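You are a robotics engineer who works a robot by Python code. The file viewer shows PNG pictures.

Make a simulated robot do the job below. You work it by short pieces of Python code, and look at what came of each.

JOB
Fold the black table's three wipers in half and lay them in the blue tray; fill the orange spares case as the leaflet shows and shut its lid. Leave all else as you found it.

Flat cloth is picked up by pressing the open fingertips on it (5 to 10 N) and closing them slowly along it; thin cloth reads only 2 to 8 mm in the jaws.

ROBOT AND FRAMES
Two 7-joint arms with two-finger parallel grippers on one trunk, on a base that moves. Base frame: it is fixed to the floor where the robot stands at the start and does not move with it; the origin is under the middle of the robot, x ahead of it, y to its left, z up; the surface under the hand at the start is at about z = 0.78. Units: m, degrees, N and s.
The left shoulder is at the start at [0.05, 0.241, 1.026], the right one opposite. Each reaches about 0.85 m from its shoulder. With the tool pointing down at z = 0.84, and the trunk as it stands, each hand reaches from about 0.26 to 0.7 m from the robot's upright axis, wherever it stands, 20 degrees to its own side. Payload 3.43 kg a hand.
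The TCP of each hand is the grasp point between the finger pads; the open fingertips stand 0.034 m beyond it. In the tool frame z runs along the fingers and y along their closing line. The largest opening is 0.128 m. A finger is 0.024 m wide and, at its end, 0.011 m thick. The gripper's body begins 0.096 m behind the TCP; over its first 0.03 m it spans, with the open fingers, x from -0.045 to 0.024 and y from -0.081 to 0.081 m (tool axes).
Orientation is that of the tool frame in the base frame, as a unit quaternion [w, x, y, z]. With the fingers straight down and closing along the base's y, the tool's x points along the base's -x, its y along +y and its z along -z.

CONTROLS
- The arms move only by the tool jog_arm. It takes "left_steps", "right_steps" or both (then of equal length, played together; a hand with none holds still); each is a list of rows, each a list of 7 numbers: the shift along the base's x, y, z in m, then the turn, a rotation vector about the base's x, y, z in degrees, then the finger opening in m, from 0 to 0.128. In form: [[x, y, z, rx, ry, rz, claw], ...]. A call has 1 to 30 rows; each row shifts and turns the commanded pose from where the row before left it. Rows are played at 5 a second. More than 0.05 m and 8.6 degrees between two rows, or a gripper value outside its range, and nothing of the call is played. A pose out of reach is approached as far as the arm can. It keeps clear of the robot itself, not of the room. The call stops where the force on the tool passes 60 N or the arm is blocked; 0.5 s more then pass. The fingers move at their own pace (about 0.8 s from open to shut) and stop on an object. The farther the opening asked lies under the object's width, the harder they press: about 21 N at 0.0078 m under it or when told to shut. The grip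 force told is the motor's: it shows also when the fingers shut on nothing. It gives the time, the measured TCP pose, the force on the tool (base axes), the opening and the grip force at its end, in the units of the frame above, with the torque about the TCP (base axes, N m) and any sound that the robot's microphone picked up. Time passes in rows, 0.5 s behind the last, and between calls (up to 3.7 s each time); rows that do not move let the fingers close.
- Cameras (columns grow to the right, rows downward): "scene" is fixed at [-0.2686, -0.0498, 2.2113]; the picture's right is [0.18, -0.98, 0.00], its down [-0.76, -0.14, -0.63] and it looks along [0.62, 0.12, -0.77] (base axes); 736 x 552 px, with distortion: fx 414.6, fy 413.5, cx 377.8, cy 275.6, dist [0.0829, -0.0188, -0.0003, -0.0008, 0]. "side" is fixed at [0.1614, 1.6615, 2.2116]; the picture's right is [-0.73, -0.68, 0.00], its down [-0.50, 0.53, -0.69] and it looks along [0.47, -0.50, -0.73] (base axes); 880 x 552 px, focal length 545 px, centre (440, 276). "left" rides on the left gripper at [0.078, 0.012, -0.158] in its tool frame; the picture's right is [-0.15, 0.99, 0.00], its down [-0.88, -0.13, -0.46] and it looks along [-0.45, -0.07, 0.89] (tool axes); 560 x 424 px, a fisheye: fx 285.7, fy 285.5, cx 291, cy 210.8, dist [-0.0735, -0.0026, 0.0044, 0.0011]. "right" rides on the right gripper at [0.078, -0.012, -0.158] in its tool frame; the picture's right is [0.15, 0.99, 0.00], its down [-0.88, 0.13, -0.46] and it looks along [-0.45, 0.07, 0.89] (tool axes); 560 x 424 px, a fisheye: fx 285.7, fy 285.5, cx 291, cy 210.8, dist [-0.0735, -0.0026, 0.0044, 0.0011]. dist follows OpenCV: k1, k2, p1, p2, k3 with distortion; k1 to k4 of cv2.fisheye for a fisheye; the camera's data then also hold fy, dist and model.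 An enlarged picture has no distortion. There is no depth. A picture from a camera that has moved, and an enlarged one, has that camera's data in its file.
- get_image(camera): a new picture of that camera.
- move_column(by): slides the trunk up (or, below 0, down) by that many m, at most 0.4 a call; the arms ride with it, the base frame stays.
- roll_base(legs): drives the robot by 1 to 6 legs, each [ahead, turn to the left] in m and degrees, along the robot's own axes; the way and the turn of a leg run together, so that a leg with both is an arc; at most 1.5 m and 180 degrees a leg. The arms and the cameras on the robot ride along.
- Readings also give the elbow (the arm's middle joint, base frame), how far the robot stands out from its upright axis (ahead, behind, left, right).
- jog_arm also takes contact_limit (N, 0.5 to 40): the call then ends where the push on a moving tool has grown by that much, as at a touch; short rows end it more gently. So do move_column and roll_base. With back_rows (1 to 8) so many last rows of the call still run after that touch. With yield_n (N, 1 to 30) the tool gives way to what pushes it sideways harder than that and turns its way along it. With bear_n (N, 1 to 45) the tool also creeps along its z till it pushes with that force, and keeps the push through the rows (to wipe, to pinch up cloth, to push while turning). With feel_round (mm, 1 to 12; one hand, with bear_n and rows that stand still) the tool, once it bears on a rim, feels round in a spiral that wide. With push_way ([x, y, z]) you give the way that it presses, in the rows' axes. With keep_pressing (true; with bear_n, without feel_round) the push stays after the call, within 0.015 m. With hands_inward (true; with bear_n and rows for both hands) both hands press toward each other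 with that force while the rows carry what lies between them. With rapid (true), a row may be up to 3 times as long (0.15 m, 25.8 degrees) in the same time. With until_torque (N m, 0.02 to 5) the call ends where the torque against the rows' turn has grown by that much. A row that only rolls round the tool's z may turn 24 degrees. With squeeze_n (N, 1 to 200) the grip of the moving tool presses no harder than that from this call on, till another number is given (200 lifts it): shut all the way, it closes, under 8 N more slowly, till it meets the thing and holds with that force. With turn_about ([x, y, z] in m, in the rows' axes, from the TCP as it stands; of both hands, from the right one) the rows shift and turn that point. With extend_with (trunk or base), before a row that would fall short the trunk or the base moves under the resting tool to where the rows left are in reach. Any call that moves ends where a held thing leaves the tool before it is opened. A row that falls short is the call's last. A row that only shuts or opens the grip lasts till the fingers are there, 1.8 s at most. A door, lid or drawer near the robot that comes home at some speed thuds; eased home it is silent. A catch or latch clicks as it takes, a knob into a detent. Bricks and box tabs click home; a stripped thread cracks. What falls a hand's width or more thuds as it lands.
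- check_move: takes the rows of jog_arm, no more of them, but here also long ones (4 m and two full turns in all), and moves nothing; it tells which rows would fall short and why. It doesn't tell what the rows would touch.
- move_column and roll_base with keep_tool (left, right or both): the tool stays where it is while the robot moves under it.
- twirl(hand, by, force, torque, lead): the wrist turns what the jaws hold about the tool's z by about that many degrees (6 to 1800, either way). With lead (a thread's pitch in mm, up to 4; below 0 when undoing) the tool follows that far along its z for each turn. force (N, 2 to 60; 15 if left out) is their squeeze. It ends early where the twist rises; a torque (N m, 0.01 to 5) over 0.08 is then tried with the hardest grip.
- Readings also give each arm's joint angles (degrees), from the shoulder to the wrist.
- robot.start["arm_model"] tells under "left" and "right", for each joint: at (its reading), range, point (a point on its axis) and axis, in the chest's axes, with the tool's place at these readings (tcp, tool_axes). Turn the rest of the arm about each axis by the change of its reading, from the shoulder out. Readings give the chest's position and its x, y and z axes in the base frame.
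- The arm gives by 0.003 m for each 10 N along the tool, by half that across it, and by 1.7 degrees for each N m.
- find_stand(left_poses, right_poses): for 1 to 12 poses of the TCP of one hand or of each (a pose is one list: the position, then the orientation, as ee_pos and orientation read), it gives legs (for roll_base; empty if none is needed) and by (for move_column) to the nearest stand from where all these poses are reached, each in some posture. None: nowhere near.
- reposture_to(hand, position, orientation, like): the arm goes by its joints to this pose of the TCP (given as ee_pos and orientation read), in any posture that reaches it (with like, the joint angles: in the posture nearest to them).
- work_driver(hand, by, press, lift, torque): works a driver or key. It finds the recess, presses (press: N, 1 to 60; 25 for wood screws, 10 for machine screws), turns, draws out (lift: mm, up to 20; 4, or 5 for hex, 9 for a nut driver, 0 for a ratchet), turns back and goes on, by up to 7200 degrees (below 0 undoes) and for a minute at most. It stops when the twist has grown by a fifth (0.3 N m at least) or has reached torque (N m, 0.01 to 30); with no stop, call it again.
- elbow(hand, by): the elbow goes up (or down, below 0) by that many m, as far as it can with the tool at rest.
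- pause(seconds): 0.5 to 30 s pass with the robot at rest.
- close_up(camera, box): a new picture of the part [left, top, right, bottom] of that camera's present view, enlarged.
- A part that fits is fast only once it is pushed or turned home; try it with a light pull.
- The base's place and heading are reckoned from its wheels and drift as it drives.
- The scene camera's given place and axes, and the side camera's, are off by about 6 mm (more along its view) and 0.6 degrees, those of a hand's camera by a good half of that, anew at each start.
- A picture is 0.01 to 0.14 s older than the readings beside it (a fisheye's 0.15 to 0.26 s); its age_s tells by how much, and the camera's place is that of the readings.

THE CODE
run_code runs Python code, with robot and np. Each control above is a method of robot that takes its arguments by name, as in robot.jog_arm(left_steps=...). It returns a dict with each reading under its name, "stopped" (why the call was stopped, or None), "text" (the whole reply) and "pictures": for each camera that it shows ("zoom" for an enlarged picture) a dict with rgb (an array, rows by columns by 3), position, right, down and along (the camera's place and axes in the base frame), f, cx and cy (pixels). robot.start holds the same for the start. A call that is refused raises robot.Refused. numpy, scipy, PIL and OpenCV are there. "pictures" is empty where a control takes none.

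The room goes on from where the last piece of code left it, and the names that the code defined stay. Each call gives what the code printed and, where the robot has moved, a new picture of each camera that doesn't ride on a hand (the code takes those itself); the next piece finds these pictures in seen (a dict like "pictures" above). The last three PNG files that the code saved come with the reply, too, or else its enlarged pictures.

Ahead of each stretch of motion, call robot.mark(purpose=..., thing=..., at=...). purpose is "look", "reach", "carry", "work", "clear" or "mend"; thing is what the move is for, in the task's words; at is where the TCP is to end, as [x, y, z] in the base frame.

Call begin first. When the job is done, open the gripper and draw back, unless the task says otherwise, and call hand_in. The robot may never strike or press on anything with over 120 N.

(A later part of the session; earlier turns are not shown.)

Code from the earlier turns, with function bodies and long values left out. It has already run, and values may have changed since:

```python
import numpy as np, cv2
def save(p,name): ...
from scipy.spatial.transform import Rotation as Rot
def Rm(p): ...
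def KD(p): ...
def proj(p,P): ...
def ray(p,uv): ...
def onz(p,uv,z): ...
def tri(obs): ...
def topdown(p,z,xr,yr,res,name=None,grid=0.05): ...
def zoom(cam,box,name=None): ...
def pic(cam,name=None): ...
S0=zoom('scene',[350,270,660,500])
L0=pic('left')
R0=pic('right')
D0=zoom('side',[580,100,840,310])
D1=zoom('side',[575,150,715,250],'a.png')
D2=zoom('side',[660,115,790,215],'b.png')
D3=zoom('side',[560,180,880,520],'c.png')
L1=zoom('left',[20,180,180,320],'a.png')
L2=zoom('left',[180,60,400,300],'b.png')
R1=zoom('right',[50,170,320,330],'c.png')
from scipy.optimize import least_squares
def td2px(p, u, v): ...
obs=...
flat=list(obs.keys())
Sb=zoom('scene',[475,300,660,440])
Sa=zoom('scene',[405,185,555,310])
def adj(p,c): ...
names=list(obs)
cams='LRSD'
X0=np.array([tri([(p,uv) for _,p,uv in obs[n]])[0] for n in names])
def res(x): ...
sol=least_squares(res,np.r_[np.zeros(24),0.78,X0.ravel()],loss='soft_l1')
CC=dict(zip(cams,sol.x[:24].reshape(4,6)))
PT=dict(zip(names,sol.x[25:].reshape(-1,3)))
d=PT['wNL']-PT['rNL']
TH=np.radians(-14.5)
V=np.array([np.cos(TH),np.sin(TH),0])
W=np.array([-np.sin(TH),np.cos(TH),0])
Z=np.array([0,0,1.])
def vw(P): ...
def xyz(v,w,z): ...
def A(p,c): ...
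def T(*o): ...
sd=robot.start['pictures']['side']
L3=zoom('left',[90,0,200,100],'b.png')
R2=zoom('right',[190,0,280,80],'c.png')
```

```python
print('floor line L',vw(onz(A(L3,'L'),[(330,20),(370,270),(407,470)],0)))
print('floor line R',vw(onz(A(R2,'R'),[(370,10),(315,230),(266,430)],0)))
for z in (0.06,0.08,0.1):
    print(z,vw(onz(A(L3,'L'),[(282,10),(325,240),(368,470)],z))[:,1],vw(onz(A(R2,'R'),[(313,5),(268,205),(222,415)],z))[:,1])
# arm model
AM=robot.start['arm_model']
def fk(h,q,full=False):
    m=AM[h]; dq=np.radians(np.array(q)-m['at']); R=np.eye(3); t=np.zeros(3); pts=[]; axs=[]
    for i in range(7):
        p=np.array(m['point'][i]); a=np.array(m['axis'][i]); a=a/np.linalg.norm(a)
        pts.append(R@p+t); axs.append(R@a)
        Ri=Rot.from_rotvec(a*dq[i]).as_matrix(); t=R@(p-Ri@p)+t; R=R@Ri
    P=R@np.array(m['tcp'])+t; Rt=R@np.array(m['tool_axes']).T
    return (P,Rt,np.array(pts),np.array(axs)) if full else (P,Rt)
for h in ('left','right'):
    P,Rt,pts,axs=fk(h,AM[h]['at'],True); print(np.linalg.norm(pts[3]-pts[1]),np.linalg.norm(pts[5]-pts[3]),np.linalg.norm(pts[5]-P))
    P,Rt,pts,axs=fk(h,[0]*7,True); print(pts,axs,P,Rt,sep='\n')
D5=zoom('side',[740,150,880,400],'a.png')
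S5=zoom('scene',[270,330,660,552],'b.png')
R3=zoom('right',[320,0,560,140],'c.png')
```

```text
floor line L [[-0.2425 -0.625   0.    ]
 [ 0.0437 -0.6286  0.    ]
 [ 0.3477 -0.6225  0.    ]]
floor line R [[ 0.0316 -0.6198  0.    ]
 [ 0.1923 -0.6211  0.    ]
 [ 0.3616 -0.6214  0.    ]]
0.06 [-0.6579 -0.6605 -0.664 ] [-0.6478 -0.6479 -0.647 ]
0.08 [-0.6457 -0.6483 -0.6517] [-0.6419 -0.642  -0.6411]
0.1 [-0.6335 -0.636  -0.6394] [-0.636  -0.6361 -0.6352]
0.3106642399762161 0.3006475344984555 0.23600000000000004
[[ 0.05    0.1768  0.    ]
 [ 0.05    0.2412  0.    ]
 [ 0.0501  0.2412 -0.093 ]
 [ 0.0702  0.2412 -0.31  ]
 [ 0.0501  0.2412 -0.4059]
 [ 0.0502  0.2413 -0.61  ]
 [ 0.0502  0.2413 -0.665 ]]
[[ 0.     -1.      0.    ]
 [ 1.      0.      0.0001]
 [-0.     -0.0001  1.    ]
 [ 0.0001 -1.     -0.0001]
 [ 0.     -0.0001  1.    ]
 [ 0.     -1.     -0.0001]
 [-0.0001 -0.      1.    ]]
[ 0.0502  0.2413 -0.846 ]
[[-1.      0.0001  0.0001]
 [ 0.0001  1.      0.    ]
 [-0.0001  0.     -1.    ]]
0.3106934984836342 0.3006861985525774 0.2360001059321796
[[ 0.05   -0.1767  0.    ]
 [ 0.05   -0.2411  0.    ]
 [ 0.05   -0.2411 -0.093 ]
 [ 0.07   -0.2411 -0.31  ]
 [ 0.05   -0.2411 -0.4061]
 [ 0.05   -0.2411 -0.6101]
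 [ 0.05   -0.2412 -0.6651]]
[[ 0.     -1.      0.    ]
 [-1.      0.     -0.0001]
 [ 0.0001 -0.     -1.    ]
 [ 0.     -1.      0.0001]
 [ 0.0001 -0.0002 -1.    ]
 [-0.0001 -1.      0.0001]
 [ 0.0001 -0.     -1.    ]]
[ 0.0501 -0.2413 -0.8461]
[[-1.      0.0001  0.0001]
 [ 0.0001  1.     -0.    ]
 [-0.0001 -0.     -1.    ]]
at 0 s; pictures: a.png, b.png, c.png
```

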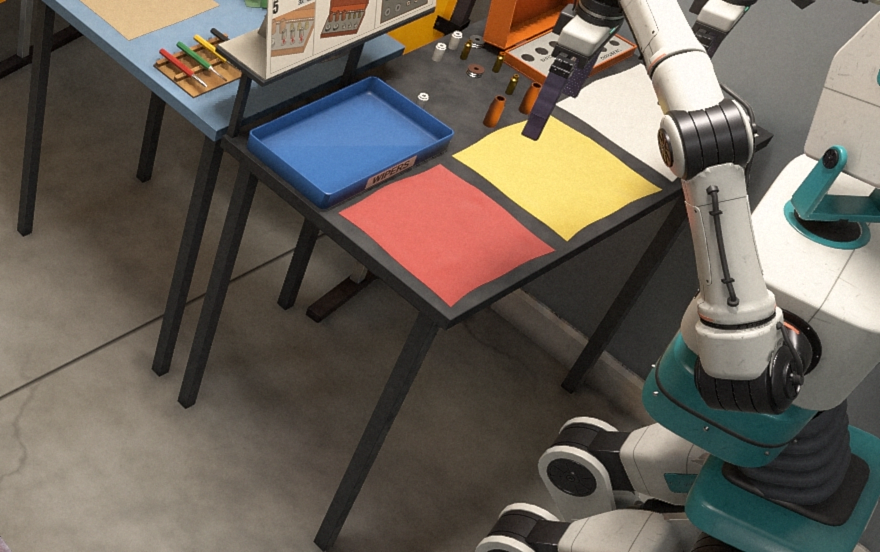

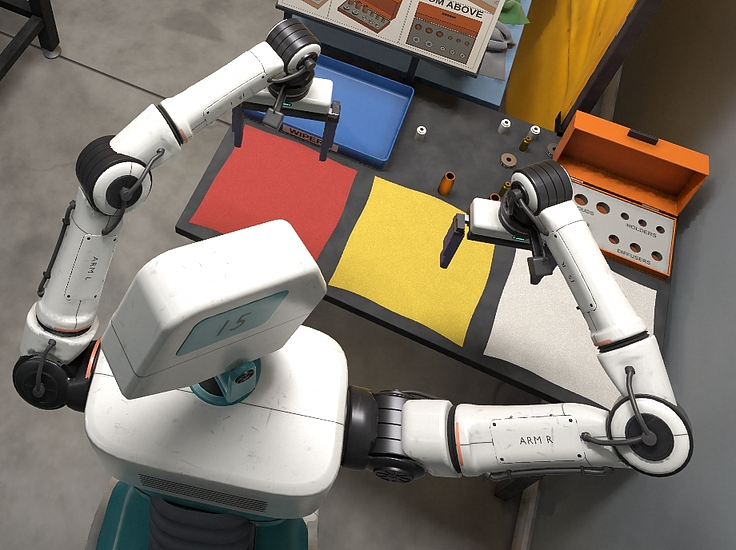

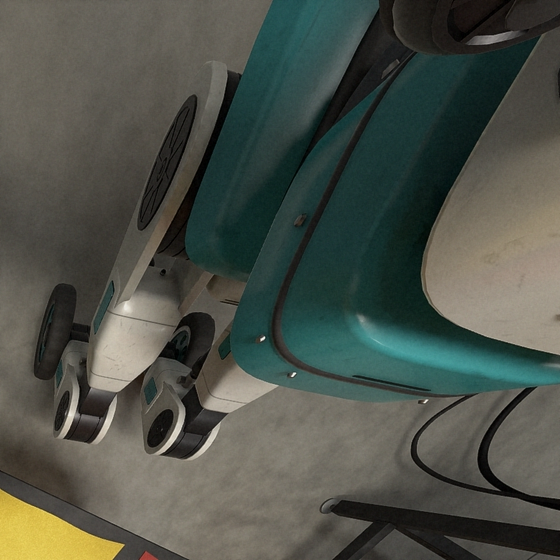

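```python
def T0(*o):
    X,e=tri([(A(p,c),uv) for c,p,uv in o]); return X,e
print(T0(('R',R3,(293,375)),('D',D5,(657,366))))
print(T0(('R',R3,(425,402)),('D',D5,(701,446))))
print(T0(('R',R3,(425,402)),('D',D5,(657,366))))
print('knee', T0(('R',R3,(80,430)),('D',D5,(560,435))))
print(onz(A(L0,'L'),[(243,38),(328,26)],0.45))
print(onz(A(R3,'R'),[(240,370),(330,397),(400,402)],0.8),onz(A(D5,'D'),[(645,400),(660,360),(700,455)],0.8))
r=robot.check_move(right_steps=[[0.05,0.1,0,0,0,60,0.06]]); print(r)
L4=zoom('left',[180,0,400,100],'a.png')
D6=zoom('side',[730,290,880,400],'b.png')
```

```text
(array([ 0.1292, -0.0104,  0.7513]), [0.008, 0.008])
(array([0.0818, 0.1461, 0.7797]), [0.0476, 0.0476])
(array([0.1418, 0.0776, 0.8252]), [0.0037, 0.0037])
knee (array([ 0.1894, -0.1305,  0.3884]), [0.0093, 0.0093])
[[ 0.2188 -0.1285  0.45  ]
 [ 0.2188  0.112   0.45  ]]
[[ 0.1408 -0.1148  0.8   ]
 [ 0.1488  0.0005  0.8   ]
 [ 0.1417  0.0831  0.8   ]] [[0.126  0.1256 0.8   ]
 [0.139  0.0328 0.8   ]
 [0.0317 0.1709 0.8   ]]
{'stopped': None, 'text': 'right hand would fall short: row 1 (row 1: joint 6, 7 at its end (1 is at the shoulder); short by 0.03 m and 17.0 degrees; another posture of the arm reaches the last pose; with extend_with the robot looks for a place from which the rows are in reach)', 'right hand would fall short': 'row 1 (row 1: joint 6, 7 at its end (1 is at the shoulder); short by 0.03 m and 17.0 degrees; another posture of the arm reaches the last pose; with extend_with the robot looks for a place from which the rows are in reach)', 'pictures': {}}
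at 0 s; pictures: scene, side, a.png, b.png
```

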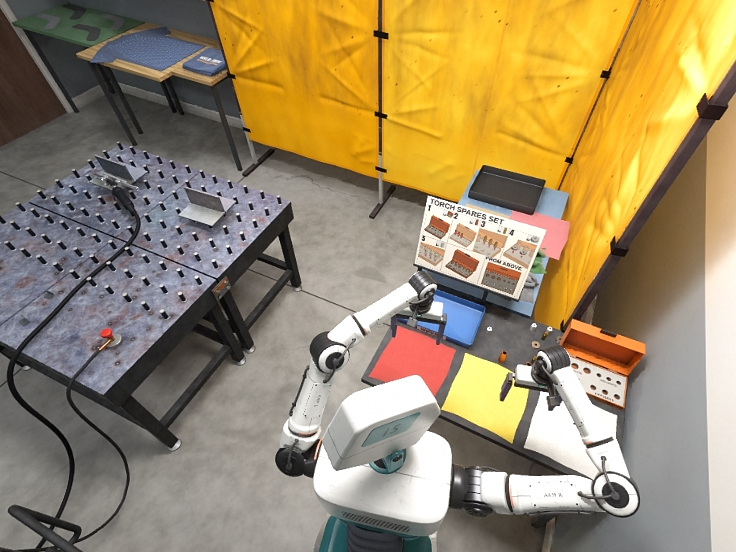

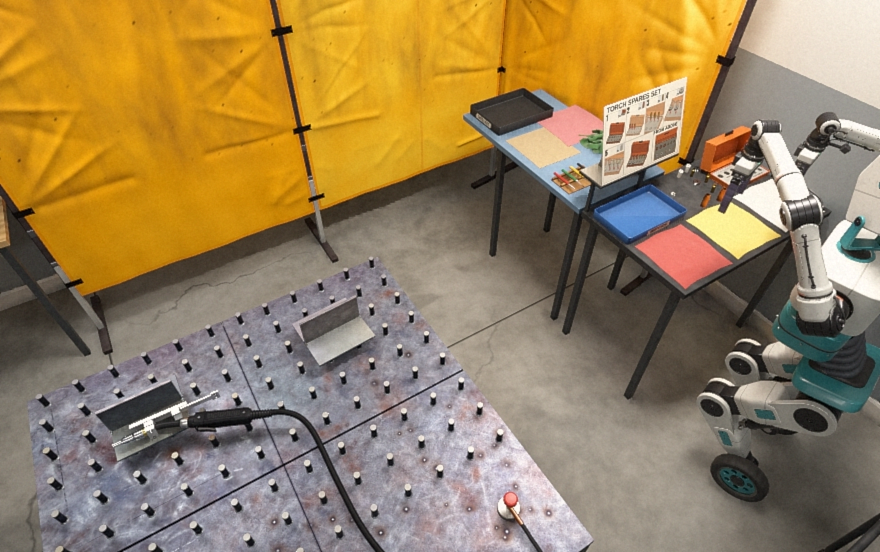

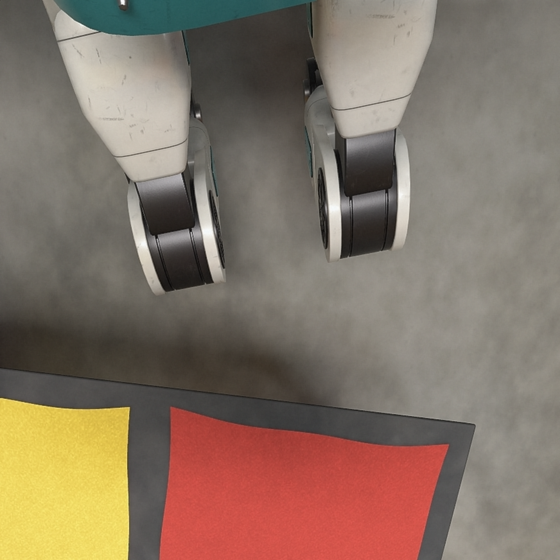

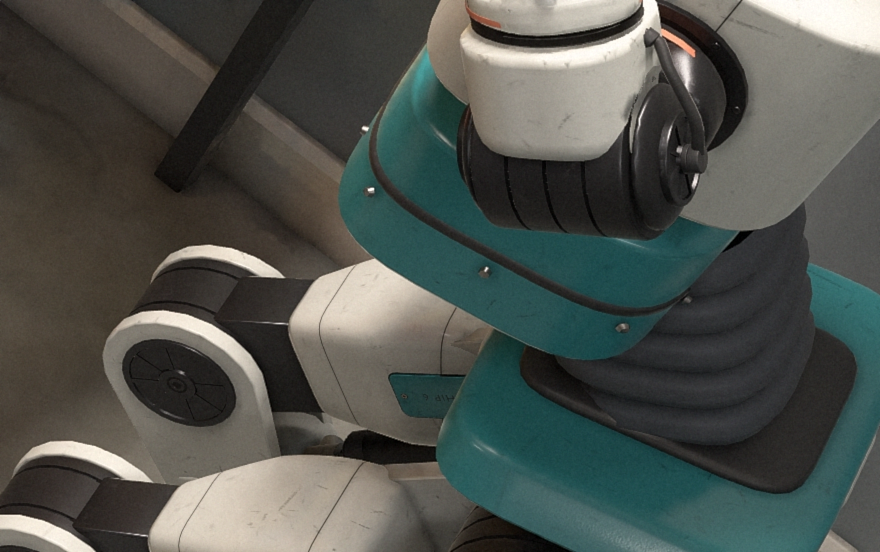

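```python
WALL=-0.637; ZT=0.777
def Rz(d): return Rot.from_euler('z',d,degrees=True).as_matrix()
def Rx(d): return Rot.from_euler('x',d,degrees=True).as_matrix()
def Ry(d): return Rot.from_euler('y',d,degrees=True).as_matrix()
RD=np.diag([-1.,1,-1])
# fast FK from the zero pose
ZP={}
for h in ('left','right'):
    P,Rt,pts,axs=fk(h,[0]*7,True); ZP[h]=(P,Rt,pts,axs,np.array(AM[h]['range']))
def rod(a,t):
    K=np.array([[0,-a[2],a[1]],[a[2],0,-a[0]],[-a[1],a[0],0]]); return np.eye(3)+np.sin(t)*K+(1-np.cos(t))*K@K
def fk2(h,q):
    P0,R0_,p0,a0,_=ZP[h]; R=np.eye(3); t=np.zeros(3); pts=np.zeros((7,3)); axs=np.zeros((7,3))
    for i in range(7):
        pts[i]=R@p0[i]+t; axs[i]=R@a0[i]; Ri=rod(a0[i],np.radians(q[i])); t=R@(p0[i]-Ri@p0[i])+t; R=R@Ri
    return R@P0+t,R@R0_,pts,axs
def wrap(a): return (a+180)%360-180
def ik_all(h,P,R,sws=np.arange(-180,180,10)):
    # P,R in chest frame. swivel 0 = elbow up, +90 = elbow outward
    s=1 if h=='left' else -1
    S=np.array([0.05,s*0.2412,0]); Wc=P-0.236*R[:,2]; d=Wc-S; D=np.linalg.norm(d); l1,l2=0.31065,0.30066
    if D>l1+l2-1e-3: return []
    n=d/D; up=Z-n*n[2]; up/=np.linalg.norm(up); out=np.cross(up,n)*s
    a=(l1*l1-l2*l2+D*D)/(2*D); rr=np.sqrt(l1*l1-a*a)
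    inner=np.degrees(np.arccos((l1*l1+l2*l2-D*D)/(2*l1*l2))); off=np.degrees(np.arctan2(.02,.31)+np.arctan2(.02,.3))
    q4=180-inner+off
    _,_,pts,_=fk2(h,[0,0,0,q4,0,0,0]); 
    def frame(e,w):
        x=w/np.linalg.norm(w); y=e-x*(e@x); y/=np.linalg.norm(y); return np.c_[x,y,np.cross(x,y)]
    F0=frame(pts[3]-pts[1],pts[5]-pts[1]); rng=ZP[h][4]; sols=[]
    for sw in sws:
        E=a*n+rr*(np.cos(np.radians(sw))*up+np.sin(np.radians(sw))*out)
        Rs=frame(E,d)@F0.T
        e=Rot.from_matrix(Rs).as_euler('YXZ',degrees=True)
        for ee in (e,np.array([e[0]+180,180-e[1],e[2]+180])):
            q=np.array([-ee[0],s*ee[1],s*ee[2]]); q=wrap(q)
            if np.any(q<rng[:3,0]) or np.any(q>rng[:3,1]) or q4>rng[3,1]: continue
            R4=Rs@Ry(-q4); Rw=R4.T@R@RD.T
            f=Rot.from_matrix(Rw).as_euler('ZYZ',degrees=True)
            for ff in (f,np.array([f[0]+180,-f[1],f[2]+180])):
                qq=np.r_[q,q4,wrap(np.array([s*ff[0],-ff[1],s*ff[2]]))]
                m=np.min(np.minimum(qq-rng[:,0],rng[:,1]-qq))
                if m>0: sols.append((sw,qq,m,S+E))
    return sols
for h in ('left','right'):
    P,R,pts,_=fk2(h,AM[h]['at']); print(h,AM[h]['at'],pts[3])
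    for sw,q,m,E in ik_all(h,P,R): print(sw,q.round(0),round(m),E,np.linalg.norm(fk2(h,q)[0]-P).round(4))
```

```text
left [144.84, -8.66, -125.15, 50.67, -23.96, 100.25, -132.93] [0.2345 0.1783 0.2419]
10 [ 151.  -14. -141.   51.   -8.   98. -141.] 6 [0.2094 0.1539 0.2519] 0.0002
20 [ 148.  -11. -133.   51.  163.  -99.   43.] 1 [0.2225 0.1679 0.2477] 0.0003
20 [ 148.  -11. -133.   51.  -17.   99. -137.] 12 [0.2225 0.1679 0.2477] 0.0002
30 [ 144.   -8. -124.   51.  155. -101.   48.] 9 [0.2364 0.1798 0.2408] 0.0003
30 [ 144.   -8. -124.   51.  -25.  101. -132.] 14 [0.2364 0.1798 0.2408] 0.0002
40 [ 141.   -6. -115.   51.  147. -103.   51.] 12 [0.2507 0.1895 0.2314] 0.0003
40 [ 141.   -6. -115.   51.  -33.  103. -129.] 12 [0.2507 0.1895 0.2314] 0.0002
50 [ 137.   -5. -107.   51.  139. -105.   55.] 10 [0.2648 0.1965 0.2199] 0.0003
50 [ 137.   -5. -107.   51.  -41.  105. -125.] 10 [0.2648 0.1965 0.2199] 0.0002
60 [ 133.   -4.  -98.   51.  130. -108.   58.] 7 [0.2785 0.2006 0.2065] 0.0003
60 [ 133.   -4.  -98.   51.  -50.  108. -122.] 7 [0.2785 0.2006 0.2065] 0.0002
70 [ 128.   -4.  -89.   51.  122. -112.   61.] 3 [0.2913 0.2018 0.1917] 0.0003
70 [ 128.   -4.  -89.   51.  -58.  112. -119.] 3 [0.2913 0.2018 0.1917] 0.0002
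right [-2.16, 117.49, 27.48, 108.44, -55.31, 102.11, -150.34] [ 0.0734 -0.5119  0.1505]
-30 [ 164.  -18.  133.  108. -155.  -75.  -52.] 5 [ 0.1449 -0.1568  0.2835] 0.0002
-30 [164. -18. 133. 108.  25.  75. 128.] 5 [ 0.1449 -0.1568  0.2835] 0.0002
-20 [ 170.  -13.  141.  108. -163.  -72.  -44.] 0 [ 0.1193 -0.1857  0.2977] 0.0002
-20 [170. -13. 141. 108.  17.  72. 136.] 0 [ 0.1193 -0.1857  0.2977] 0.0002
50 [  7. 141.   2. 108. 141. -84.  13.] 6 [ 0.0393 -0.4375  0.2406] 0.0001
50 [   7.  141.    2.  108.  -39.   84. -167.] 5 [ 0.0393 -0.4375  0.2406] 0.0001
60 [  6. 133.   8. 108. 135. -89.  19.] 14 [ 0.0463 -0.4672  0.2131] 0.0001
60 [   6.  133.    8.  108.  -45.   89. -161.] 11 [ 0.0463 -0.4672  0.2131] 0.0001
70 [  4. 125.  17. 108. 130. -96.  25.] 19 [ 0.0578 -0.4923  0.1827] 0.0001
70 [   4.  125.   17.  108.  -50.   96. -155.] 17 [ 0.0578 -0.4923  0.1827] 0.0001
80 [  -2.  117.   28.  108.  125. -102.   30.] 13 [ 0.0736 -0.512   0.1503] 0.0001
80 [  -2.  117.   28.  108.  -55.  102. -150.] 13 [ 0.0736 -0.512   0.1503] 0.0001
90 [ 166.   69. -136.  108.  120. -109.   34.] 4 [ 0.0932 -0.5257  0.1169] 0.0001
90 [ 166.   69. -136.  108.  -60.  109. -146.] 4 [ 0.0932 -0.5257  0.1169] 0.0001
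90 [ -14.  111.   44.  108.  120. -109.   34.] 6 [ 0.0932 -0.5257  0.1169] 0.0001
90 [ -14.  111.   44.  108.  -60.  109. -146.] 6 [ 0.0932 -0.5257  0.1169] 0.0001
at 0 s; pictures: none, as the robot has not moved
```

```python
def tool(yaw,lean=0,side=0):
    # in table axes. yaw 0: camera toward the robot, closing along w; yaw -90: camera to the left, closing along v
    # lean>0: fingers point away (+v); side>0: fingers point to the right (-w)
    return Rx(-side)@Ry(-lean)@Rz(yaw)@RD
def to_chest(st,P,R):
    Rb=Rz(st[2]); return Rb.T@(np.array(P)-[st[0],st[1],1.0263+st[3]]),Rb.T@R
def show(h,st,P,R,sws=np.arange(60,200,20),lab=''):
    p,r=to_chest(st,P,R); print(lab,h,p.round(3))
    for sw,q,m,E in ik_all(h,p,r,sws):
        print('   ',sw,q.round(0),round(m),(Rz(st[2])@E+[st[0],st[1],1.0263+st[3]]).round(2))
def tipP(tip,R): return np.array(tip)-0.034*R[:,2]
stA=(0.18,-0.15,-22,0.19); stB=(0.18,-0.15,10,0.19)
R=tool(-90); R2_=tool(-90,30)
for h,s in (('left',1),('right',-1)):
    show(h,stA,tipP((0.5,-0.47+s*0.09,ZT),R),R,lab='white')
    show(h,stB,tipP((0.5,-0.186+s*0.09,ZT),R),R,lab='yellow')
    show(h,stB,tipP((0.5,0.097+s*0.09,ZT),R),R,lab='red')
    show(h,stB,tipP((0.80,0.083+s*0.09,0.93),R2_),R2_,lab='over tray')
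    show(h,stB,tipP((0.71,0.083+s*0.09,0.79),R2_),R2_,lab='in tray')
```

```text
white left [ 0.383 -0.093 -0.405]
    60 [  91.  -13. -125.   77.  100.  -56.   19.] 10 [ 0.56 -0.14  1.21]
    60 [  91.  -13. -125.   77.  -80.   56. -161.] 10 [ 0.56 -0.14  1.21]
    80 [  80.   -7. -111.   77.   85.  -69.   19.] 16 [ 0.57 -0.11  1.16]
    80 [  80.   -7. -111.   77.  -95.   69. -161.] 11 [ 0.57 -0.11  1.16]
    100 [ 68.  -4. -97.  77.  70. -81.  16.] 19 [ 0.57 -0.09  1.1 ]
    100 [  68.   -4.  -97.   77. -110.   81. -164.] 8 [ 0.57 -0.09  1.1 ]
    120 [ 56.  -4. -82.  77.  55. -92.  10.] 19 [ 0.54 -0.08  1.05]
    120 [  56.   -4.  -82.   77. -125.   92. -170.] 2 [ 0.54 -0.08  1.05]
    140 [  44.   -8.  -67.   77.   38. -101.    2.] 14 [ 0.5  -0.08  1.  ]
    160 [  33.  -14.  -53.   77.   20. -107.  -10.] 8 [ 0.44 -0.09  0.97]
    160 [  33.  -14.  -53.   77. -160.  107.  170.] 2 [ 0.44 -0.09  0.97]
    180 [  24.  -22.  -40.   77.    0. -110.  -23.] 1 [ 0.39 -0.11  0.97]
yellow left [ 0.325 -0.002 -0.405]
    60 [  95.    1. -128.  105.   85.  -52.    3.] 19 [0.49 0.14 1.23]
    80 [  82.    9. -114.  105.   75.  -68.    0.] 32 [0.48 0.18 1.16]
    100 [ 67.  14. -99. 105.  64. -83.  -6.] 32 [0.45 0.2  1.09]
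    120 [ 51.  14. -82. 105.  52. -97. -14.] 18 [0.41 0.19 1.02]
    120 [  51.   14.  -82.  105. -128.   97.  166.] 6 [0.41 0.19 1.02]
    140 [  35.    9.  -66.  105.   38. -108.  -25.] 7 [0.36 0.16 0.97]
    140 [  35.    9.  -66.  105. -142.  108.  155.] 7 [0.36 0.16 0.97]
red left [ 0.374  0.276 -0.405]
    60 [ 100.   52. -137.  114.   78.  -52.  -36.] 10 [0.35 0.36 1.24]
    60 [ 100.   52. -137.  114. -102.   52.  144.] 10 [0.35 0.36 1.24]
    80 [  74.   60. -104.  114.   70.  -68.  -42.] 30 [0.3  0.38 1.17]
    80 [  74.   60. -104.  114. -110.   68.  138.] 30 [0.3  0.38 1.17]
    100 [ 42.  59. -65. 114.  62. -84. -49.] 30 [0.26 0.37 1.09]
    100 [  42.   59.  -65.  114. -118.   84.  131.] 30 [0.26 0.37 1.09]
    120 [ 20.  48. -36. 114.  51. -98. -58.] 17 [0.24 0.33 1.02]
    120 [  20.   48.  -36.  114. -129.   98.  122.] 17 [0.24 0.33 1.02]
    140 [  10.   33.  -18.  114.   37. -110.  -71.] 5 [0.22 0.27 0.96]
    140 [  10.   33.  -18.  114. -143.  110.  109.] 5 [0.22 0.27 0.96]
over tray left [ 0.65   0.213 -0.257]
    60 [ 107.   33. -127.   82.   87.  -41.  -46.] 20 [0.42 0.3  1.28]
    60 [ 107.   33. -127.   82.  -93.   41.  134.] 20 [0.42 0.3  1.28]
    80 [  92.   39. -103.   82.   74.  -54.  -49.] 44 [0.41 0.32 1.22]
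    80 [  92.   39. -103.   82. -106.   54.  131.] 41 [0.41 0.32 1.22]
    100 [ 76.  39. -77.  82.  62. -67. -55.] 48 [0.4  0.31 1.16]
    100 [  76.   39.  -77.   82. -118.   67.  125.] 46 [0.4  0.31 1.16]
    120 [ 61.  33. -53.  82.  49. -78. -63.] 37 [0.4  0.29 1.1 ]
    120 [  61.   33.  -53.   82. -131.   78.  117.] 33 [0.4  0.29 1.1 ]
    140 [ 51.  24. -33.  82.  36. -87. -73.] 28 [0.4  0.25 1.05]
    140 [  51.   24.  -33.   82. -144.   87.  107.] 20 [0.4  0.25 1.05]
    160 [ 45.  12. -16.  82.  21. -93. -84.] 22 [0.4  0.2  1.02]
    160 [  45.   12.  -16.   82. -159.   93.   96.] 5 [0.4  0.2  1.02]
    180 [ 44.  -1.  -1.  82.   5. -96. -97.] 19 [0.41 0.13 1.01]
in tray left [ 0.561  0.229 -0.397]
    60 [  92.   40. -130.   96.   50.  -35.  -16.] 17 [0.4  0.33 1.21]
    60 [  92.   40. -130.   96. -130.   35.  164.] 8 [0.4  0.33 1.21]
    80 [  74.   47. -104.   96.   48.  -47.  -31.] 43 [0.36 0.34 1.15]
    80 [  74.   47. -104.   96. -132.   47.  149.] 23 [0.36 0.34 1.15]
    100 [ 53.  47. -75.  96.  43. -57. -45.] 48 [0.33 0.34 1.08]
    100 [  53.   47.  -75.   96. -137.   57.  135.] 27 [0.33 0.34 1.08]
    120 [ 35.  40. -49.  96.  36. -67. -58.] 48 [0.31 0.31 1.02]
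    120 [  35.   40.  -49.   96. -144.   67.  122.] 20 [0.31 0.31 1.02]
    140 [ 24.  28. -29.  96.  27. -75. -71.] 40 [0.29 0.26 0.97]
    140 [  24.   28.  -29.   96. -153.   75.  109.] 11 [0.29 0.26 0.97]
    160 [ 19.  15. -13.  96.  17. -80. -86.] 35 [0.29 0.19 0.94]
    160 [  19.   15.  -13.   96. -163.   80.   94.] 1 [0.29 0.19 0.94]
    180 [  17.    0.    1.   96.    6.  -83. -100.] 23 [0.3  0.12 0.93]
white right [ 0.45  -0.26  -0.405]
    60 [  96.   42. -131.   97.   90.  -53.  121.] 16 [ 0.28 -0.67  1.23]
    60 [  96.   42. -131.   97.  -90.   53.  -59.] 16 [ 0.28 -0.67  1.23]
    80 [  77.   49. -104.   97.   78.  -68.  119.] 43 [ 0.25 -0.68  1.16]
    80 [  77.   49. -104.   97. -102.   68.  -61.] 43 [ 0.25 -0.68  1.16]
    100 [ 55.  49. -73.  97.  66. -82. 114.] 33 [ 0.22 -0.66  1.09]
    100 [  55.   49.  -73.   97. -114.   82.  -66.] 33 [ 0.22 -0.66  1.09]
    120 [ 37.  41. -47.  97.  53. -96. 107.] 19 [ 0.21 -0.63  1.03]
    120 [  37.   41.  -47.   97. -127.   96.  -73.] 19 [ 0.21 -0.63  1.03]
    140 [  26.   29.  -27.   97.   38. -106.   96.] 9 [ 0.21 -0.58  0.98]
    140 [  26.   29.  -27.   97. -142.  106.  -84.] 9 [ 0.21 -0.58  0.98]
    160 [  21.   16.  -11.   97.   20. -114.   82.] 1 [ 0.22 -0.51  0.94]
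    160 [  21.   16.  -11.   97. -160.  114.  -98.] 1 [ 0.22 -0.51  0.94]
yellow right [ 0.293 -0.18  -0.405]
    60 [  98.   36. -138.  128.   65.  -53. -162.] 9 [ 0.56 -0.5   1.24]
    60 [  98.   36. -138.  128. -115.   53.   18.] 9 [ 0.56 -0.5   1.24]
    80 [  79.   47. -116.  128.   61.  -69. -171.] 1 [ 0.52 -0.55  1.16]
    80 [  79.   47. -116.  128. -119.   69.    9.] 16 [ 0.52 -0.55  1.16]
    100 [  52.   51.  -87.  128. -125.   84.   -1.] 16 [ 0.48 -0.57  1.09]
    120 [ 27.  45. -59. 128.  47. -99. 167.] 5 [ 0.42 -0.56  1.02]
    120 [  27.   45.  -59.  128. -133.   99.  -13.] 16 [ 0.42 -0.56  1.02]
    140 [  10.   33.  -38.  128.   35. -110.  153.] 5 [ 0.36 -0.53  0.96]
    140 [  10.   33.  -38.  128. -145.  110.  -27.] 5 [ 0.36 -0.53  0.96]
red right [ 0.342  0.099 -0.405]
    60 [  93.  -14. -125.   84.   97.  -55. -164.] 8 [ 0.55 -0.24  1.22]
    60 [  93.  -14. -125.   84.  -83.   55.   16.] 9 [ 0.55 -0.24  1.22]
    80 [  81.   -8. -112.   84.   83.  -68. -165.] 7 [ 0.56 -0.27  1.16]
    80 [  81.   -8. -112.   84.  -97.   68.   15.] 15 [ 0.56 -0.27  1.16]
    100 [  68.   -5.  -99.   84.   69.  -81. -168.] 4 [ 0.54 -0.29  1.1 ]
    100 [  68.   -5.  -99.   84. -111.   81.   12.] 18 [ 0.54 -0.29  1.1 ]
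    120 [  55.   -4.  -85.   84. -126.   93.    6.] 19 [ 0.51 -0.29  1.04]
    140 [  42.   -7.  -71.   84. -142.  103.   -4.] 12 [ 0.47 -0.29  0.99]
    160 [  30.  -13.  -58.   84.   20. -110.  164.] 5 [ 0.41 -0.27  0.96]
    160 [  30.  -13.  -58.   84. -160.  110.  -16.] 4 [ 0.41 -0.27  0.96]
    180 [  19.  -21.  -46.   84.    0. -112.  149.] 2 [ 0.35 -0.24  0.95]
over tray right [ 0.619  0.036 -0.257]
    60 [ 100.   -7. -118.   62.  -98.   64.   -5.] 16 [ 0.56 -0.27  1.26]
    80 [  90.   -4. -101.   62.   66.  -74.  172.] 0 [ 0.57 -0.29  1.21]
    80 [  90.   -4. -101.   62. -114.   74.   -8.] 19 [ 0.57 -0.29  1.21]
    100 [ 80.  -3. -85.  62.  50. -83. 166.] 6 [ 0.56 -0.29  1.17]
    100 [  80.   -3.  -85.   62. -130.   83.  -14.] 20 [ 0.56 -0.29  1.17]
    120 [ 70.  -5. -68.  62.  33. -89. 158.] 14 [ 0.55 -0.28  1.12]
    120 [  70.   -5.  -68.   62. -147.   89.  -22.] 17 [ 0.55 -0.28  1.12]
    140 [ 62. -10. -52.  62.  16. -94. 149.] 13 [ 0.53 -0.26  1.08]
    160 [ 54. -18. -36.  62.  -2. -95. 138.] 5 [ 0.5  -0.23  1.06]
in tray right [ 0.53   0.052 -0.397]
    60 [  88.  -11. -127.   72.   65.  -60. -161.] 11 [ 0.55 -0.25  1.19]
    60 [  88.  -11. -127.   72. -115.   60.   19.] 12 [ 0.55 -0.25  1.19]
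    80 [  78.   -5. -112.   72.   52.  -70. -167.] 5 [ 0.56 -0.28  1.14]
    80 [  78.   -5. -112.   72. -128.   70.   13.] 18 [ 0.56 -0.28  1.14]
    100 [  67.   -2.  -96.   72. -142.   79.    4.] 21 [ 0.54 -0.3   1.09]
    120 [  55.   -3.  -80.   72. -156.   85.   -6.] 8 [ 0.52 -0.3   1.04]
    140 [ 44.  -6. -65.  72.   8. -88. 162.] 10 [ 0.48 -0.29  1.  ]
    160 [ 34. -12. -50.  72.  -7. -88. 150.] 11 [ 0.43 -0.27  0.98]
    180 [ 26. -21. -36.  72. -23. -85. 139.] 2 [ 0.39 -0.24  0.97]
    180 [ 26. -21. -36.  72. 157.  85. -41.] 2 [ 0.39 -0.24  0.97]
at 0 s; pictures: none, as the robot has not moved
```

```python
print('sh3',T(('L',L1,(384,191)),('R',R1,(412,263))))
print('hol2',T(('L',L1,(413,248)),('D',D2,(353,327))))
print('hol3',T(('L',L1,(428,216)),('D',D2,(386,383)),('S',Sb,(251,227))))
print('rol2',T(('L',L1,(417,274)),('D',D2,(287,291))))
print('holes',vw(onz(A(L1,'L'),[(377,227),(349,225),(320,222),(292,220),(269,218),(247,216),(284,187),(256,185),(228,182),(359,195),(324,192)],0.7947)))
def best(h,st,P,R,br,sws=np.arange(50,160,10)):
    p,r=to_chest(st,P,R); out=[]
    for sw,q,m,E in ik_all(h,p,r,sws):
        if np.sign(q[5])==br and q[1]<90: out.append((sw,q,m,Rz(st[2])@E+[st[0],st[1],1.0263+st[3]]))
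    return out
def summ(lab,h,st,P,R):
    o=best(h,st,P,R,-1 if h=='left' else 1)
    if not o: print(lab,h,'NONE'); return
    b=max(o,key=lambda t:t[2]); print(lab,h,'sw',o[0][0],o[-1][0],'best',b[0],b[1].round(0),'m',round(b[2]),'elbow w min',round(min(t[3][1] for t in o),3))
for v0,w0,hA,hB,up in [(0.20,-0.05,-35,3,0.16),(0.20,-0.08,-33,5,0.16)]:
    print('-----',v0,w0,hA,hB,up)
    stA=(v0,w0,hA,up); stB=(v0,w0,hB,up); R=tool(-90); R30=tool(-90,30)
    for h,s in (('left',1),('right',-1)):
        summ('white',h,stA,tipP((0.5,-0.47+s*0.085,ZT),R),R)
        summ('white up',h,stA,tipP((0.5,-0.47+s*0.085,0.97),R),R)
        summ('yellow',h,stB,tipP((0.5,-0.186+s*0.085,ZT),R),R)
        summ('red',h,stB,tipP((0.5,0.097+s*0.085,ZT),R),R)
        summ('over',h,stB,tipP((0.80,0.083+s*0.085,0.94),R30),R30)
        summ('in',h,stB,tipP((0.71,0.083+s*0.085,0.79),R30),R30)
    for lab,P,R in [('H3',(0.74,-0.587,0.83),tool(-90,0,20)),('D3',(0.68,-0.587,0.83),tool(-90,0,20)),('S1',(0.74,-0.40,0.84),tool(-90,0,20)),('dif3',(0.859,-0.329,0.81),tool(0,20)),('dif3v',(0.859,-0.329,0.81),tool(0,0)),('dif1',(0.757,-0.118,0.81),tool(0,20)),('sh1',(0.657,-0.197,0.84),tool(0,20))]:
        summ(lab,'right',stB,P,R)
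```

```text
sh3 (array([ 0.6456, -0.3304,  0.8372]), [0.0003, 0.0003])
hol2 (array([ 0.7592, -0.3387,  0.8161]), [0.0011, 0.0011])
hol3 (array([ 0.6989, -0.3029,  0.8156]), [0.0015, 0.0011, 0.0004])
rol2 (array([ 0.8401, -0.3732,  0.7877]), [0.0012, 0.0012])
holes [[ 0.7413 -0.4008  0.7947]
 [ 0.7416 -0.4415  0.7947]
 [ 0.7402 -0.4827  0.7947]
 [ 0.7406 -0.5229  0.7947]
 [ 0.7402 -0.5554  0.7947]
 [ 0.7397 -0.5862  0.7947]
 [ 0.6823 -0.5106  0.7947]
 [ 0.6828 -0.5487  0.7947]
 [ 0.6816 -0.5858  0.7947]
 [ 0.6855 -0.409   0.7947]
 [ 0.6853 -0.4572  0.7947]]
----- 0.2 -0.05 -35 3 0.16
white left sw 50 150 best 100 [ 72.  -8. -92.  65.  74. -83.  19.] m 15 elbow w min -0.136
white up left sw 50 120 best 80 [101.  -7. -94.  71. 102. -89.  22.] m 16 elbow w min -0.114
yellow left sw 50 140 best 100 [ 70.   1. -98. 101.  69. -85.   9.] m 24 elbow w min 0.119
red left sw 60 130 best 70 [  95.   51. -128.  129.   70.  -62.  -11.] m 15 elbow w min 0.395
over left sw 50 150 best 80 [  98.   41. -103.   98.   69.  -65.  -29.] m 44 elbow w min 0.289
in left sw 50 150 best 80 [  80.   46. -109.  112.   41.  -60.   -9.] m 32 elbow w min 0.307
white right sw 50 150 best 80 [  82.   37. -103.   76.  -93.   71.  -84.] m 44 elbow w min -0.563
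white up right sw 50 120 best 70 [ 112.   37. -115.   81.  -71.   82.  -86.] m 32 elbow w min -0.57
yellow right sw 60 130 best 70 [  96.   57. -131.  134. -114.   63.   -6.] m 10 elbow w min -0.551
red right sw 50 140 best 100 [  70.    5.  -98.  104. -112.   86.   14.] m 28 elbow w min -0.286
over right sw 50 140 best 90 [  89.    7.  -91.   80. -120.   82.  -12.] m 30 elbow w min -0.288
in right sw 50 130 best 80 [  82.    5. -111.   92. -131.   73.   13.] m 28 elbow w min -0.3
H3 right sw 50 140 best 80 [  76.   57.  -94.   63. -110.   76.  -76.] m 39 elbow w min -0.529
D3 right sw 60 140 best 80 [  73.   69.  -92.   81. -113.   78.  -69.] m 37 elbow w min -0.564
S1 right sw 50 140 best 70 [  91.   43. -115.   80. -100.   79.  -47.] m 32 elbow w min -0.484
dif3 right sw 50 150 best 70 [  85.   37. -112.   63.  -95.   48. -144.] m 28 elbow w min -0.452
dif3v right NONE
dif1 right sw 50 150 best 90 [  75.   24.  -97.   86. -123.   70. -106.] m 41 elbow w min -0.381
sh1 right sw 50 150 best 80 [  86.   43. -110.  118. -125.   69.  -92.] m 26 elbow w min -0.482
----- 0.2 -0.08 -33 5 0.16
white left sw 50 150 best 100 [ 71.  -5. -93.  72.  73. -83.  22.] m 18 elbow w min -0.146
white up left sw 50 120 best 80 [101.  -4. -93.  78. 102. -88.  24.] m 19 elbow w min -0.121
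yellow left sw 50 140 best 100 [ 70.   5. -98. 105.  68. -86.   7.] m 28 elbow w min 0.117
red left sw 60 130 best 70 [  96.   55. -128.  128.   71.  -62.  -19.] m 16 elbow w min 0.371
over left sw 50 150 best 90 [ 88.  43. -90.  96.  65. -70. -37.] m 45 elbow w min 0.273
in left sw 50 150 best 80 [  79.   48. -108.  110.   42.  -57.  -14.] m 34 elbow w min 0.285
white right sw 50 150 best 80 [  82.   40. -103.   84.  -94.   71.  -77.] m 44 elbow w min -0.598
white up right sw 50 110 best 70 [ 114.   40. -116.   89.  -71.   81.  -80.] m 31 elbow w min -0.604
yellow right sw 60 130 best 70 [  95.   53. -130.  135. -115.   63.    2.] m 9 elbow w min -0.561
red right sw 50 140 best 100 [  70.    2.  -98.  100. -111.   85.   15.] m 25 elbow w min -0.285
over right sw 50 140 best 90 [  89.    4.  -91.   76. -120.   83.  -10.] m 27 elbow w min -0.29
in right sw 50 130 best 90 [  75.    4. -103.   88. -135.   79.   10.] m 27 elbow w min -0.301
H3 right sw 50 140 best 80 [  76.   60.  -95.   70. -110.   78.  -70.] m 37 elbow w min -0.56
D3 right sw 60 140 best 80 [  72.   71.  -92.   87. -114.   79.  -64.] m 36 elbow w min -0.592
S1 right sw 50 130 best 70 [  91.   43. -116.   82. -100.   80.  -42.] m 31 elbow w min -0.503
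dif3 right sw 50 150 best 70 [  85.   37. -113.   67.  -98.   49. -138.] m 34 elbow w min -0.474
dif3v right sw 50 130 best 90 [  76.   18.  -89.   24.  -93.   77. -169.] m 3 elbow w min -0.367
dif1 right sw 50 140 best 90 [  75.   22.  -97.   85. -123.   71. -103.] m 41 elbow w min -0.388
sh1 right sw 50 150 best 80 [  86.   40. -110.  118. -125.   71.  -88.] m 26 elbow w min -0.489
at 0 s; pictures: none, as the robot has not moved
```

```python
RT=Rz(-14.5); OT=np.zeros(3)   # table frame -> base frame
def t2b(P): return RT@np.array(P,float)+OT
def b2t(P): return (np.array(P,float)-OT)@RT
def quat(R): q=Rot.from_matrix(R).as_quat(); return [float(q[3]),float(q[0]),float(q[1]),float(q[2])]
def qR(q): return Rot.from_quat([q[1],q[2],q[3],q[0]]).as_matrix()
last=robot.start
def brief(r,hs=('left','right')):
    global last; last=r
    print('stopped:',r['stopped'],'| t',r.get('clock'),'| base',r.get('robot x, y, heading'),'chest z',r['chest position'][2], '| sound', [l for l in r['text'].split('\n') if 'sound' in l or 'heard' in l or 'short' in l])
    for h in hs:
        print(' ',h,'tcp(t)',b2t(r[h+'_ee_pos']),'F',r[h+'_force'],'open',r[h+'_opening'],'grip',r[h+'_finger_force'],'q',r[h+'_joint angles'],'elbow(t)',b2t(r[h+'_elbow']).round(3))
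stA=(0.19,-0.036,-36,0.16)
robot.mark(purpose='reach',thing='white wiper',at=list(t2b((0.5,-0.555,0.811))))
r=robot.move_column(by=0.16); brief(r); print(r['text'])
ready={}
for h,s in (('left',1),('right',-1)):
    R=tool(-90); P=tipP((0.5,-0.47+s*0.0875,0.93),R)
    o=best(h,stA,P,R,-1 if h=='left' else 1,sws=[90]); p,rr=to_chest(stA,P,R)
    ready[h]=(p,rr,o[0][1]); print(h,p,o[0][1].round(0))
def chest2b(r,p,R):
    C=np.array(r['chest axes']).T; return np.array(r['chest position'])+C@p, C@R
p,R=chest2b(r,*ready['left'][:2])
try:
    r=robot.reposture_to(hand='left',position=list(map(float,p)),orientation=quat(R),like=list(map(float,ready['left'][2]))); brief(r); print(r['text'])
except robot.Refused as e: print('refused',e)
```

```text
stopped: None | t 2.5 | base [-0.0019, -0.0026, -0.2] chest z 1.1861 | sound []
  left tcp(t) [0.4326 0.0812 1.2628] F [1.1, 0.7, 0.5] open 0.128 grip 0.0 q [144.9, -8.6, -125.3, 50.9, -23.8, 100.1, -132.9] elbow(t) [0.182 0.232 1.428]
  right tcp(t) [ 0.4197 -0.2864  1.1742] F [-0.2, 1.1, -0.3] open 0.128 grip 0.0 q [-2.3, 117.3, 27.6, 108.5, -55.4, 102.2, -150.2] elbow(t) [ 0.2   -0.477  1.336]
clock: 2.5
left_ee_pos: [0.4392, -0.0297, 1.2628]
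left_orientation: [0.0, 0.0, 1.0, 0.0]
left_force: [1.1, 0.7, 0.5]
left_torque: [-0.16, 0.24, -0.05]
left_opening: 0.128
left_finger_force: 0.0
left_joint angles: [144.9, -8.6, -125.3, 50.9, -23.8, 100.1, -132.9]
left_elbow: [0.234, 0.179, 1.428]
right_ee_pos: [0.3346, -0.3824, 1.1742]
right_orientation: [0.0, 0.001, 1.0, 0.0]
right_force: [-0.2, 1.1, -0.3]
right_torque: [-0.21, 0.06, -0.03]
right_opening: 0.128
right_finger_force: 0.0
right_joint angles: [-2.3, 117.3, 27.6, 108.5, -55.4, 102.2, -150.2]
right_elbow: [0.074, -0.512, 1.336]
trunk travel left (down, up): [-0.358, 0.043]
robot x, y, heading: [-0.0019, -0.0026, -0.2]
stands out: [0.49, 0.28, 0.3, 0.58]
chest position: [0.0001, -0.0, 1.1861]
chest axes: [[1.0, 0.0, -0.0001], [0.0, 1.0, 0.0], [0.0001, 0.0, 1.0]]
left [ 0.4545 -0.0981 -0.2223] [ 91.  -7. -89.  68.  91. -91.  21.]
right [ 0.5573 -0.2397 -0.2223] [ 92.  37. -90.  75. -89.  91. -87.]
stopped: None | t 7.4 | base [-0.0019, -0.0026, -0.2] chest z 1.1891 | sound []
  left tcp(t) [0.4644 0.0189 0.9637] F [1.3, 0.0, 1.5] open 0.128 grip 0.1 q [89.5, -6.4, -87.3, 68.4, 88.6, -92.2, 20.9] elbow(t) [0.298 0.27  1.188]
  right tcp(t) [ 0.4198 -0.2865  1.175 ] F [0.0, -0.1, -0.2] open 0.128 grip 0.0 q [-2.3, 117.1, 27.5, 108.8, -55.7, 102.0, -150.1] elbow(t) [ 0.2   -0.478  1.338]
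clock: 7.4
left_ee_pos: [0.4543, -0.098, 0.9637]
left_orientation: [0.001, 0.452, 0.892, -0.002]
left_force: [1.3, 0.0, 1.5]
left_torque: [0.25, 0.03, -0.04]
left_opening: 0.128
left_finger_force: 0.1
left_joint angles: [89.5, -6.4, -87.3, 68.4, 88.6, -92.2, 20.9]
left_elbow: [0.356, 0.187, 1.188]
right_ee_pos: [0.3347, -0.3825, 1.175]
right_orientation: [0.0, 0.001, 1.0, 0.0]
right_force: [0.0, -0.1, -0.2]
right_torque: [0.07, 0.12, -0.08]
right_opening: 0.128
right_finger_force: 0.0
right_joint angles: [-2.3, 117.1, 27.5, 108.8, -55.7, 102.0, -150.1]
right_elbow: [0.074, -0.513, 1.338]
trunk travel left (down, up): [-0.358, 0.043]
robot x, y, heading: [-0.0019, -0.0026, -0.2]
stands out: [0.53, 0.28, 0.3, 0.58]
chest position: [-0.0, -0.0001, 1.1891]
chest axes: [[1.0, 0.0, 0.0], [0.0, 1.0, 0.0001], [0.0, -0.0001, 1.0]]
at 7 s; pictures: scene, side
```

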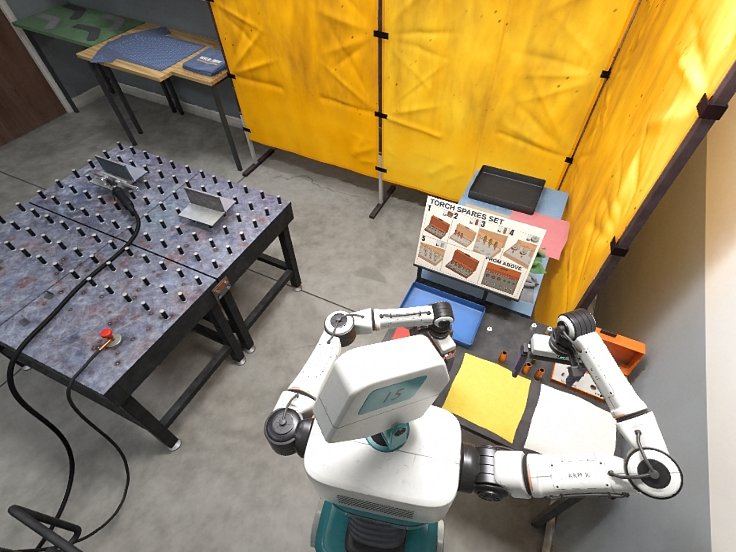

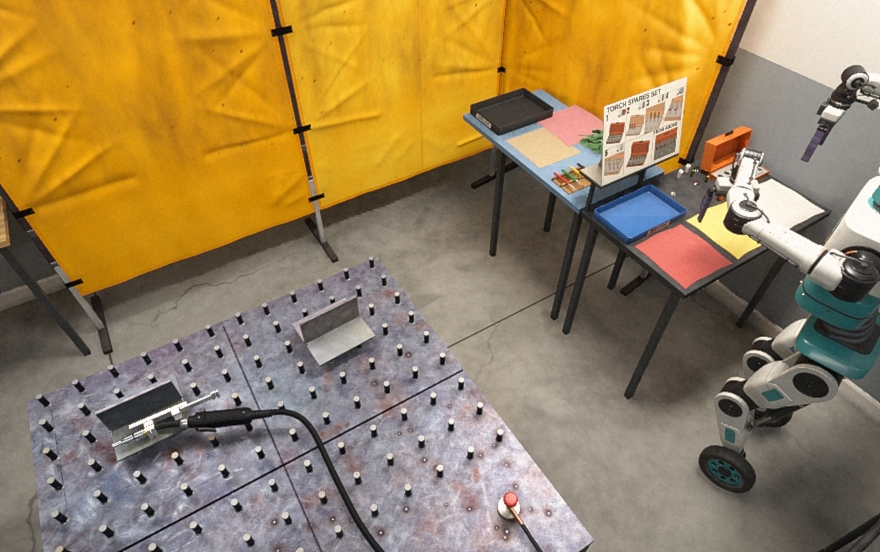

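```python
def links_t(h,q,r=None):
    r=r or last; P,R,pts,axs=fk2(h,q); C=np.array(r['chest axes']).T; c=np.array(r['chest position'])
    f=lambda p: b2t(c+C@p)
    return dict(el=f(pts[3]),wr=f(pts[5]),tcp=f(P),tip=f(P+0.034*R[:,2]),cam=f(P+R@[0.1,0,-0.158]),f1=f(P+R@[0,0.085,-0.1]),f2=f(P+R@[0,-0.085,-0.1]))
q0=np.array(last['right_joint angles']); q1=ready['right'][2]
for t in np.linspace(0,1,9):
    L=links_t('right',q0+(q1-q0)*t); print(round(t,2),{k:v.round(2) for k,v in L.items() if k in('el','wr','tip','cam')})
D7=zoom('side',[660,230,880,500],'a.png')
S7=zoom('scene',[290,440,470,552],'b.png')
L5=pic('left','c.png')
```

```text
0.0 {'el': array([ 0.2 , -0.48,  1.34]), 'wr': array([ 0.42, -0.29,  1.41]), 'tip': array([ 0.42, -0.29,  1.14]), 'cam': array([ 0.32, -0.31,  1.33])}
0.12 {'el': array([ 0.19, -0.51,  1.29]), 'wr': array([ 0.44, -0.37,  1.38]), 'tip': array([ 0.44, -0.32,  1.11]), 'cam': array([ 0.34, -0.35,  1.3 ])}
0.25 {'el': array([ 0.19, -0.52,  1.23]), 'wr': array([ 0.46, -0.41,  1.33]), 'tip': array([ 0.46, -0.33,  1.07]), 'cam': array([ 0.36, -0.36,  1.26])}
0.38 {'el': array([ 0.21, -0.51,  1.18]), 'wr': array([ 0.49, -0.42,  1.27]), 'tip': array([ 0.48, -0.32,  1.02]), 'cam': array([ 0.4 , -0.35,  1.21])}
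0.5 {'el': array([ 0.25, -0.49,  1.14]), 'wr': array([ 0.53, -0.4 ,  1.21]), 'tip': array([ 0.5 , -0.27,  0.97]), 'cam': array([ 0.44, -0.31,  1.18])}
0.62 {'el': array([ 0.29, -0.46,  1.13]), 'wr': array([ 0.56, -0.34,  1.18]), 'tip': array([ 0.52, -0.22,  0.94]), 'cam': array([ 0.47, -0.25,  1.15])}
0.75 {'el': array([ 0.34, -0.42,  1.13]), 'wr': array([ 0.59, -0.26,  1.17]), 'tip': array([ 0.54, -0.16,  0.92]), 'cam': array([ 0.5 , -0.17,  1.14])}
0.88 {'el': array([ 0.38, -0.37,  1.15]), 'wr': array([ 0.6 , -0.17,  1.18]), 'tip': array([ 0.57, -0.12,  0.92]), 'cam': array([ 0.51, -0.1 ,  1.13])}
1.0 {'el': array([ 0.4 , -0.32,  1.2 ]), 'wr': array([ 0.6 , -0.09,  1.2 ]), 'tip': array([ 0.6 , -0.09,  0.93]), 'cam': array([ 0.52, -0.03,  1.12])}
at 7 s; pictures: a.png, b.png, c.png
```

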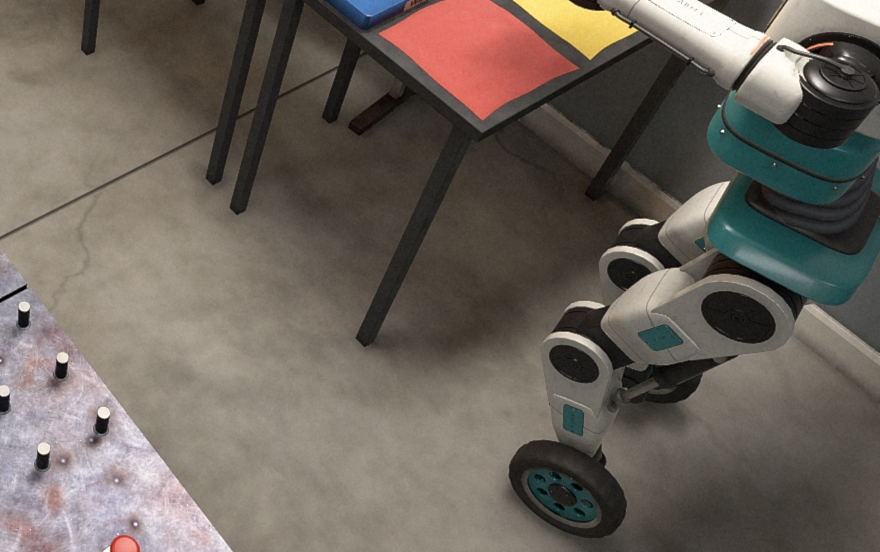

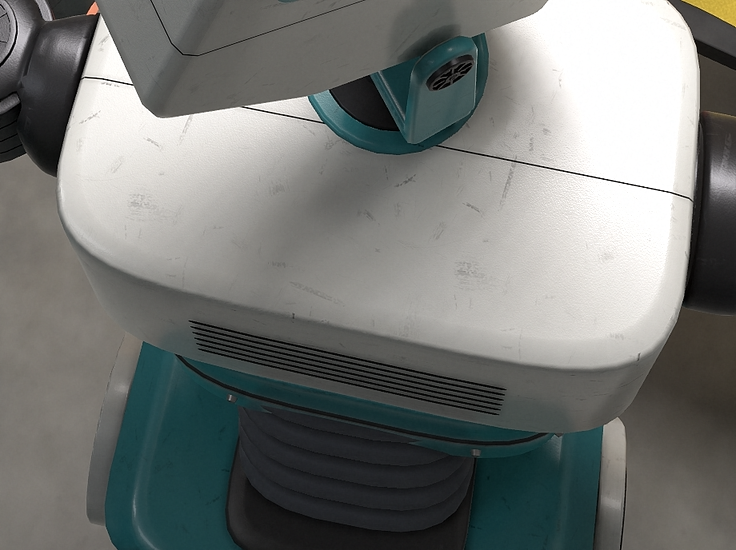

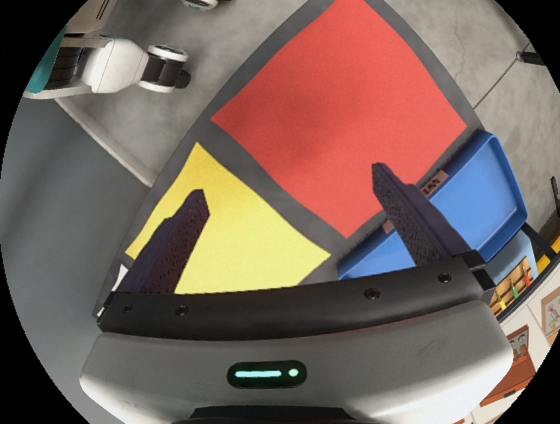

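```python
def shifted(p,d):
    q=dict(p); q['position']=np.array(p['position'])-np.array(d); return q
print('hip hub',tri([(shifted(A(D3,'D'),[0,0,0.163]),(773,386)),(A(D7,'D'),(739,309))][::1]) , tri([(shifted(A(D3,'D'),[0,0,-0.163]),(773,386)),(A(D7,'D'),(739,309))]))
print('hip corner',tri([(shifted(A(D6,'D'),[0,0,-0.163]),(437,452)),(A(D7,'D'),(708,232))]))
print('belly screw',tri([(shifted(A(D6,'D'),[0,0,-0.163]),(370,191)),(A(D7,'D'),(722,133))]))
p,R=chest2b(last,*ready['right'][:2]); p[2]=0.964
try:
    r=robot.reposture_to(hand='right',position=list(map(float,p)),orientation=quat(R),like=list(map(float,ready['right'][2]))); brief(r)
except robot.Refused as e: print('refused',e)
R6=pic('right','a.png'); D8=zoom('side',[660,110,880,290],'b.png'); S8=zoom('scene',[380,280,600,440],'c.png')
```

```text
hip hub (array([0.3383, 2.7844, 3.3089]), [0.0365, 0.0365]) (array([-0.0183,  0.5352,  1.1237]), [0.0365, 0.0365])
hip corner (array([0.0453, 0.339 , 1.0118]), [0.0274, 0.0274])
belly screw (array([0.1195, 0.1108, 0.9711]), [0.0003, 0.0003])
stopped: None | t 11.3 | base [-0.0019, -0.0026, -0.2] chest z 1.1857 | sound []
  left tcp(t) [0.4645 0.0187 0.9635] F [1.1, 1.4, 0.3] open 0.128 grip 0.1 q [89.8, -6.8, -87.0, 67.8, 88.7, -92.8, 20.7] elbow(t) [0.297 0.268 1.186]
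  right tcp(t) [ 0.6    -0.0924  0.9639] F [1.6, -1.3, -0.2] open 0.128 grip 0.0 q [91.0, 36.7, -89.0, 74.9, -89.4, 91.8, -87.5] elbow(t) [ 0.404 -0.319  1.191]
at 11 s; pictures: scene, side, a.png, b.png, c.png
```

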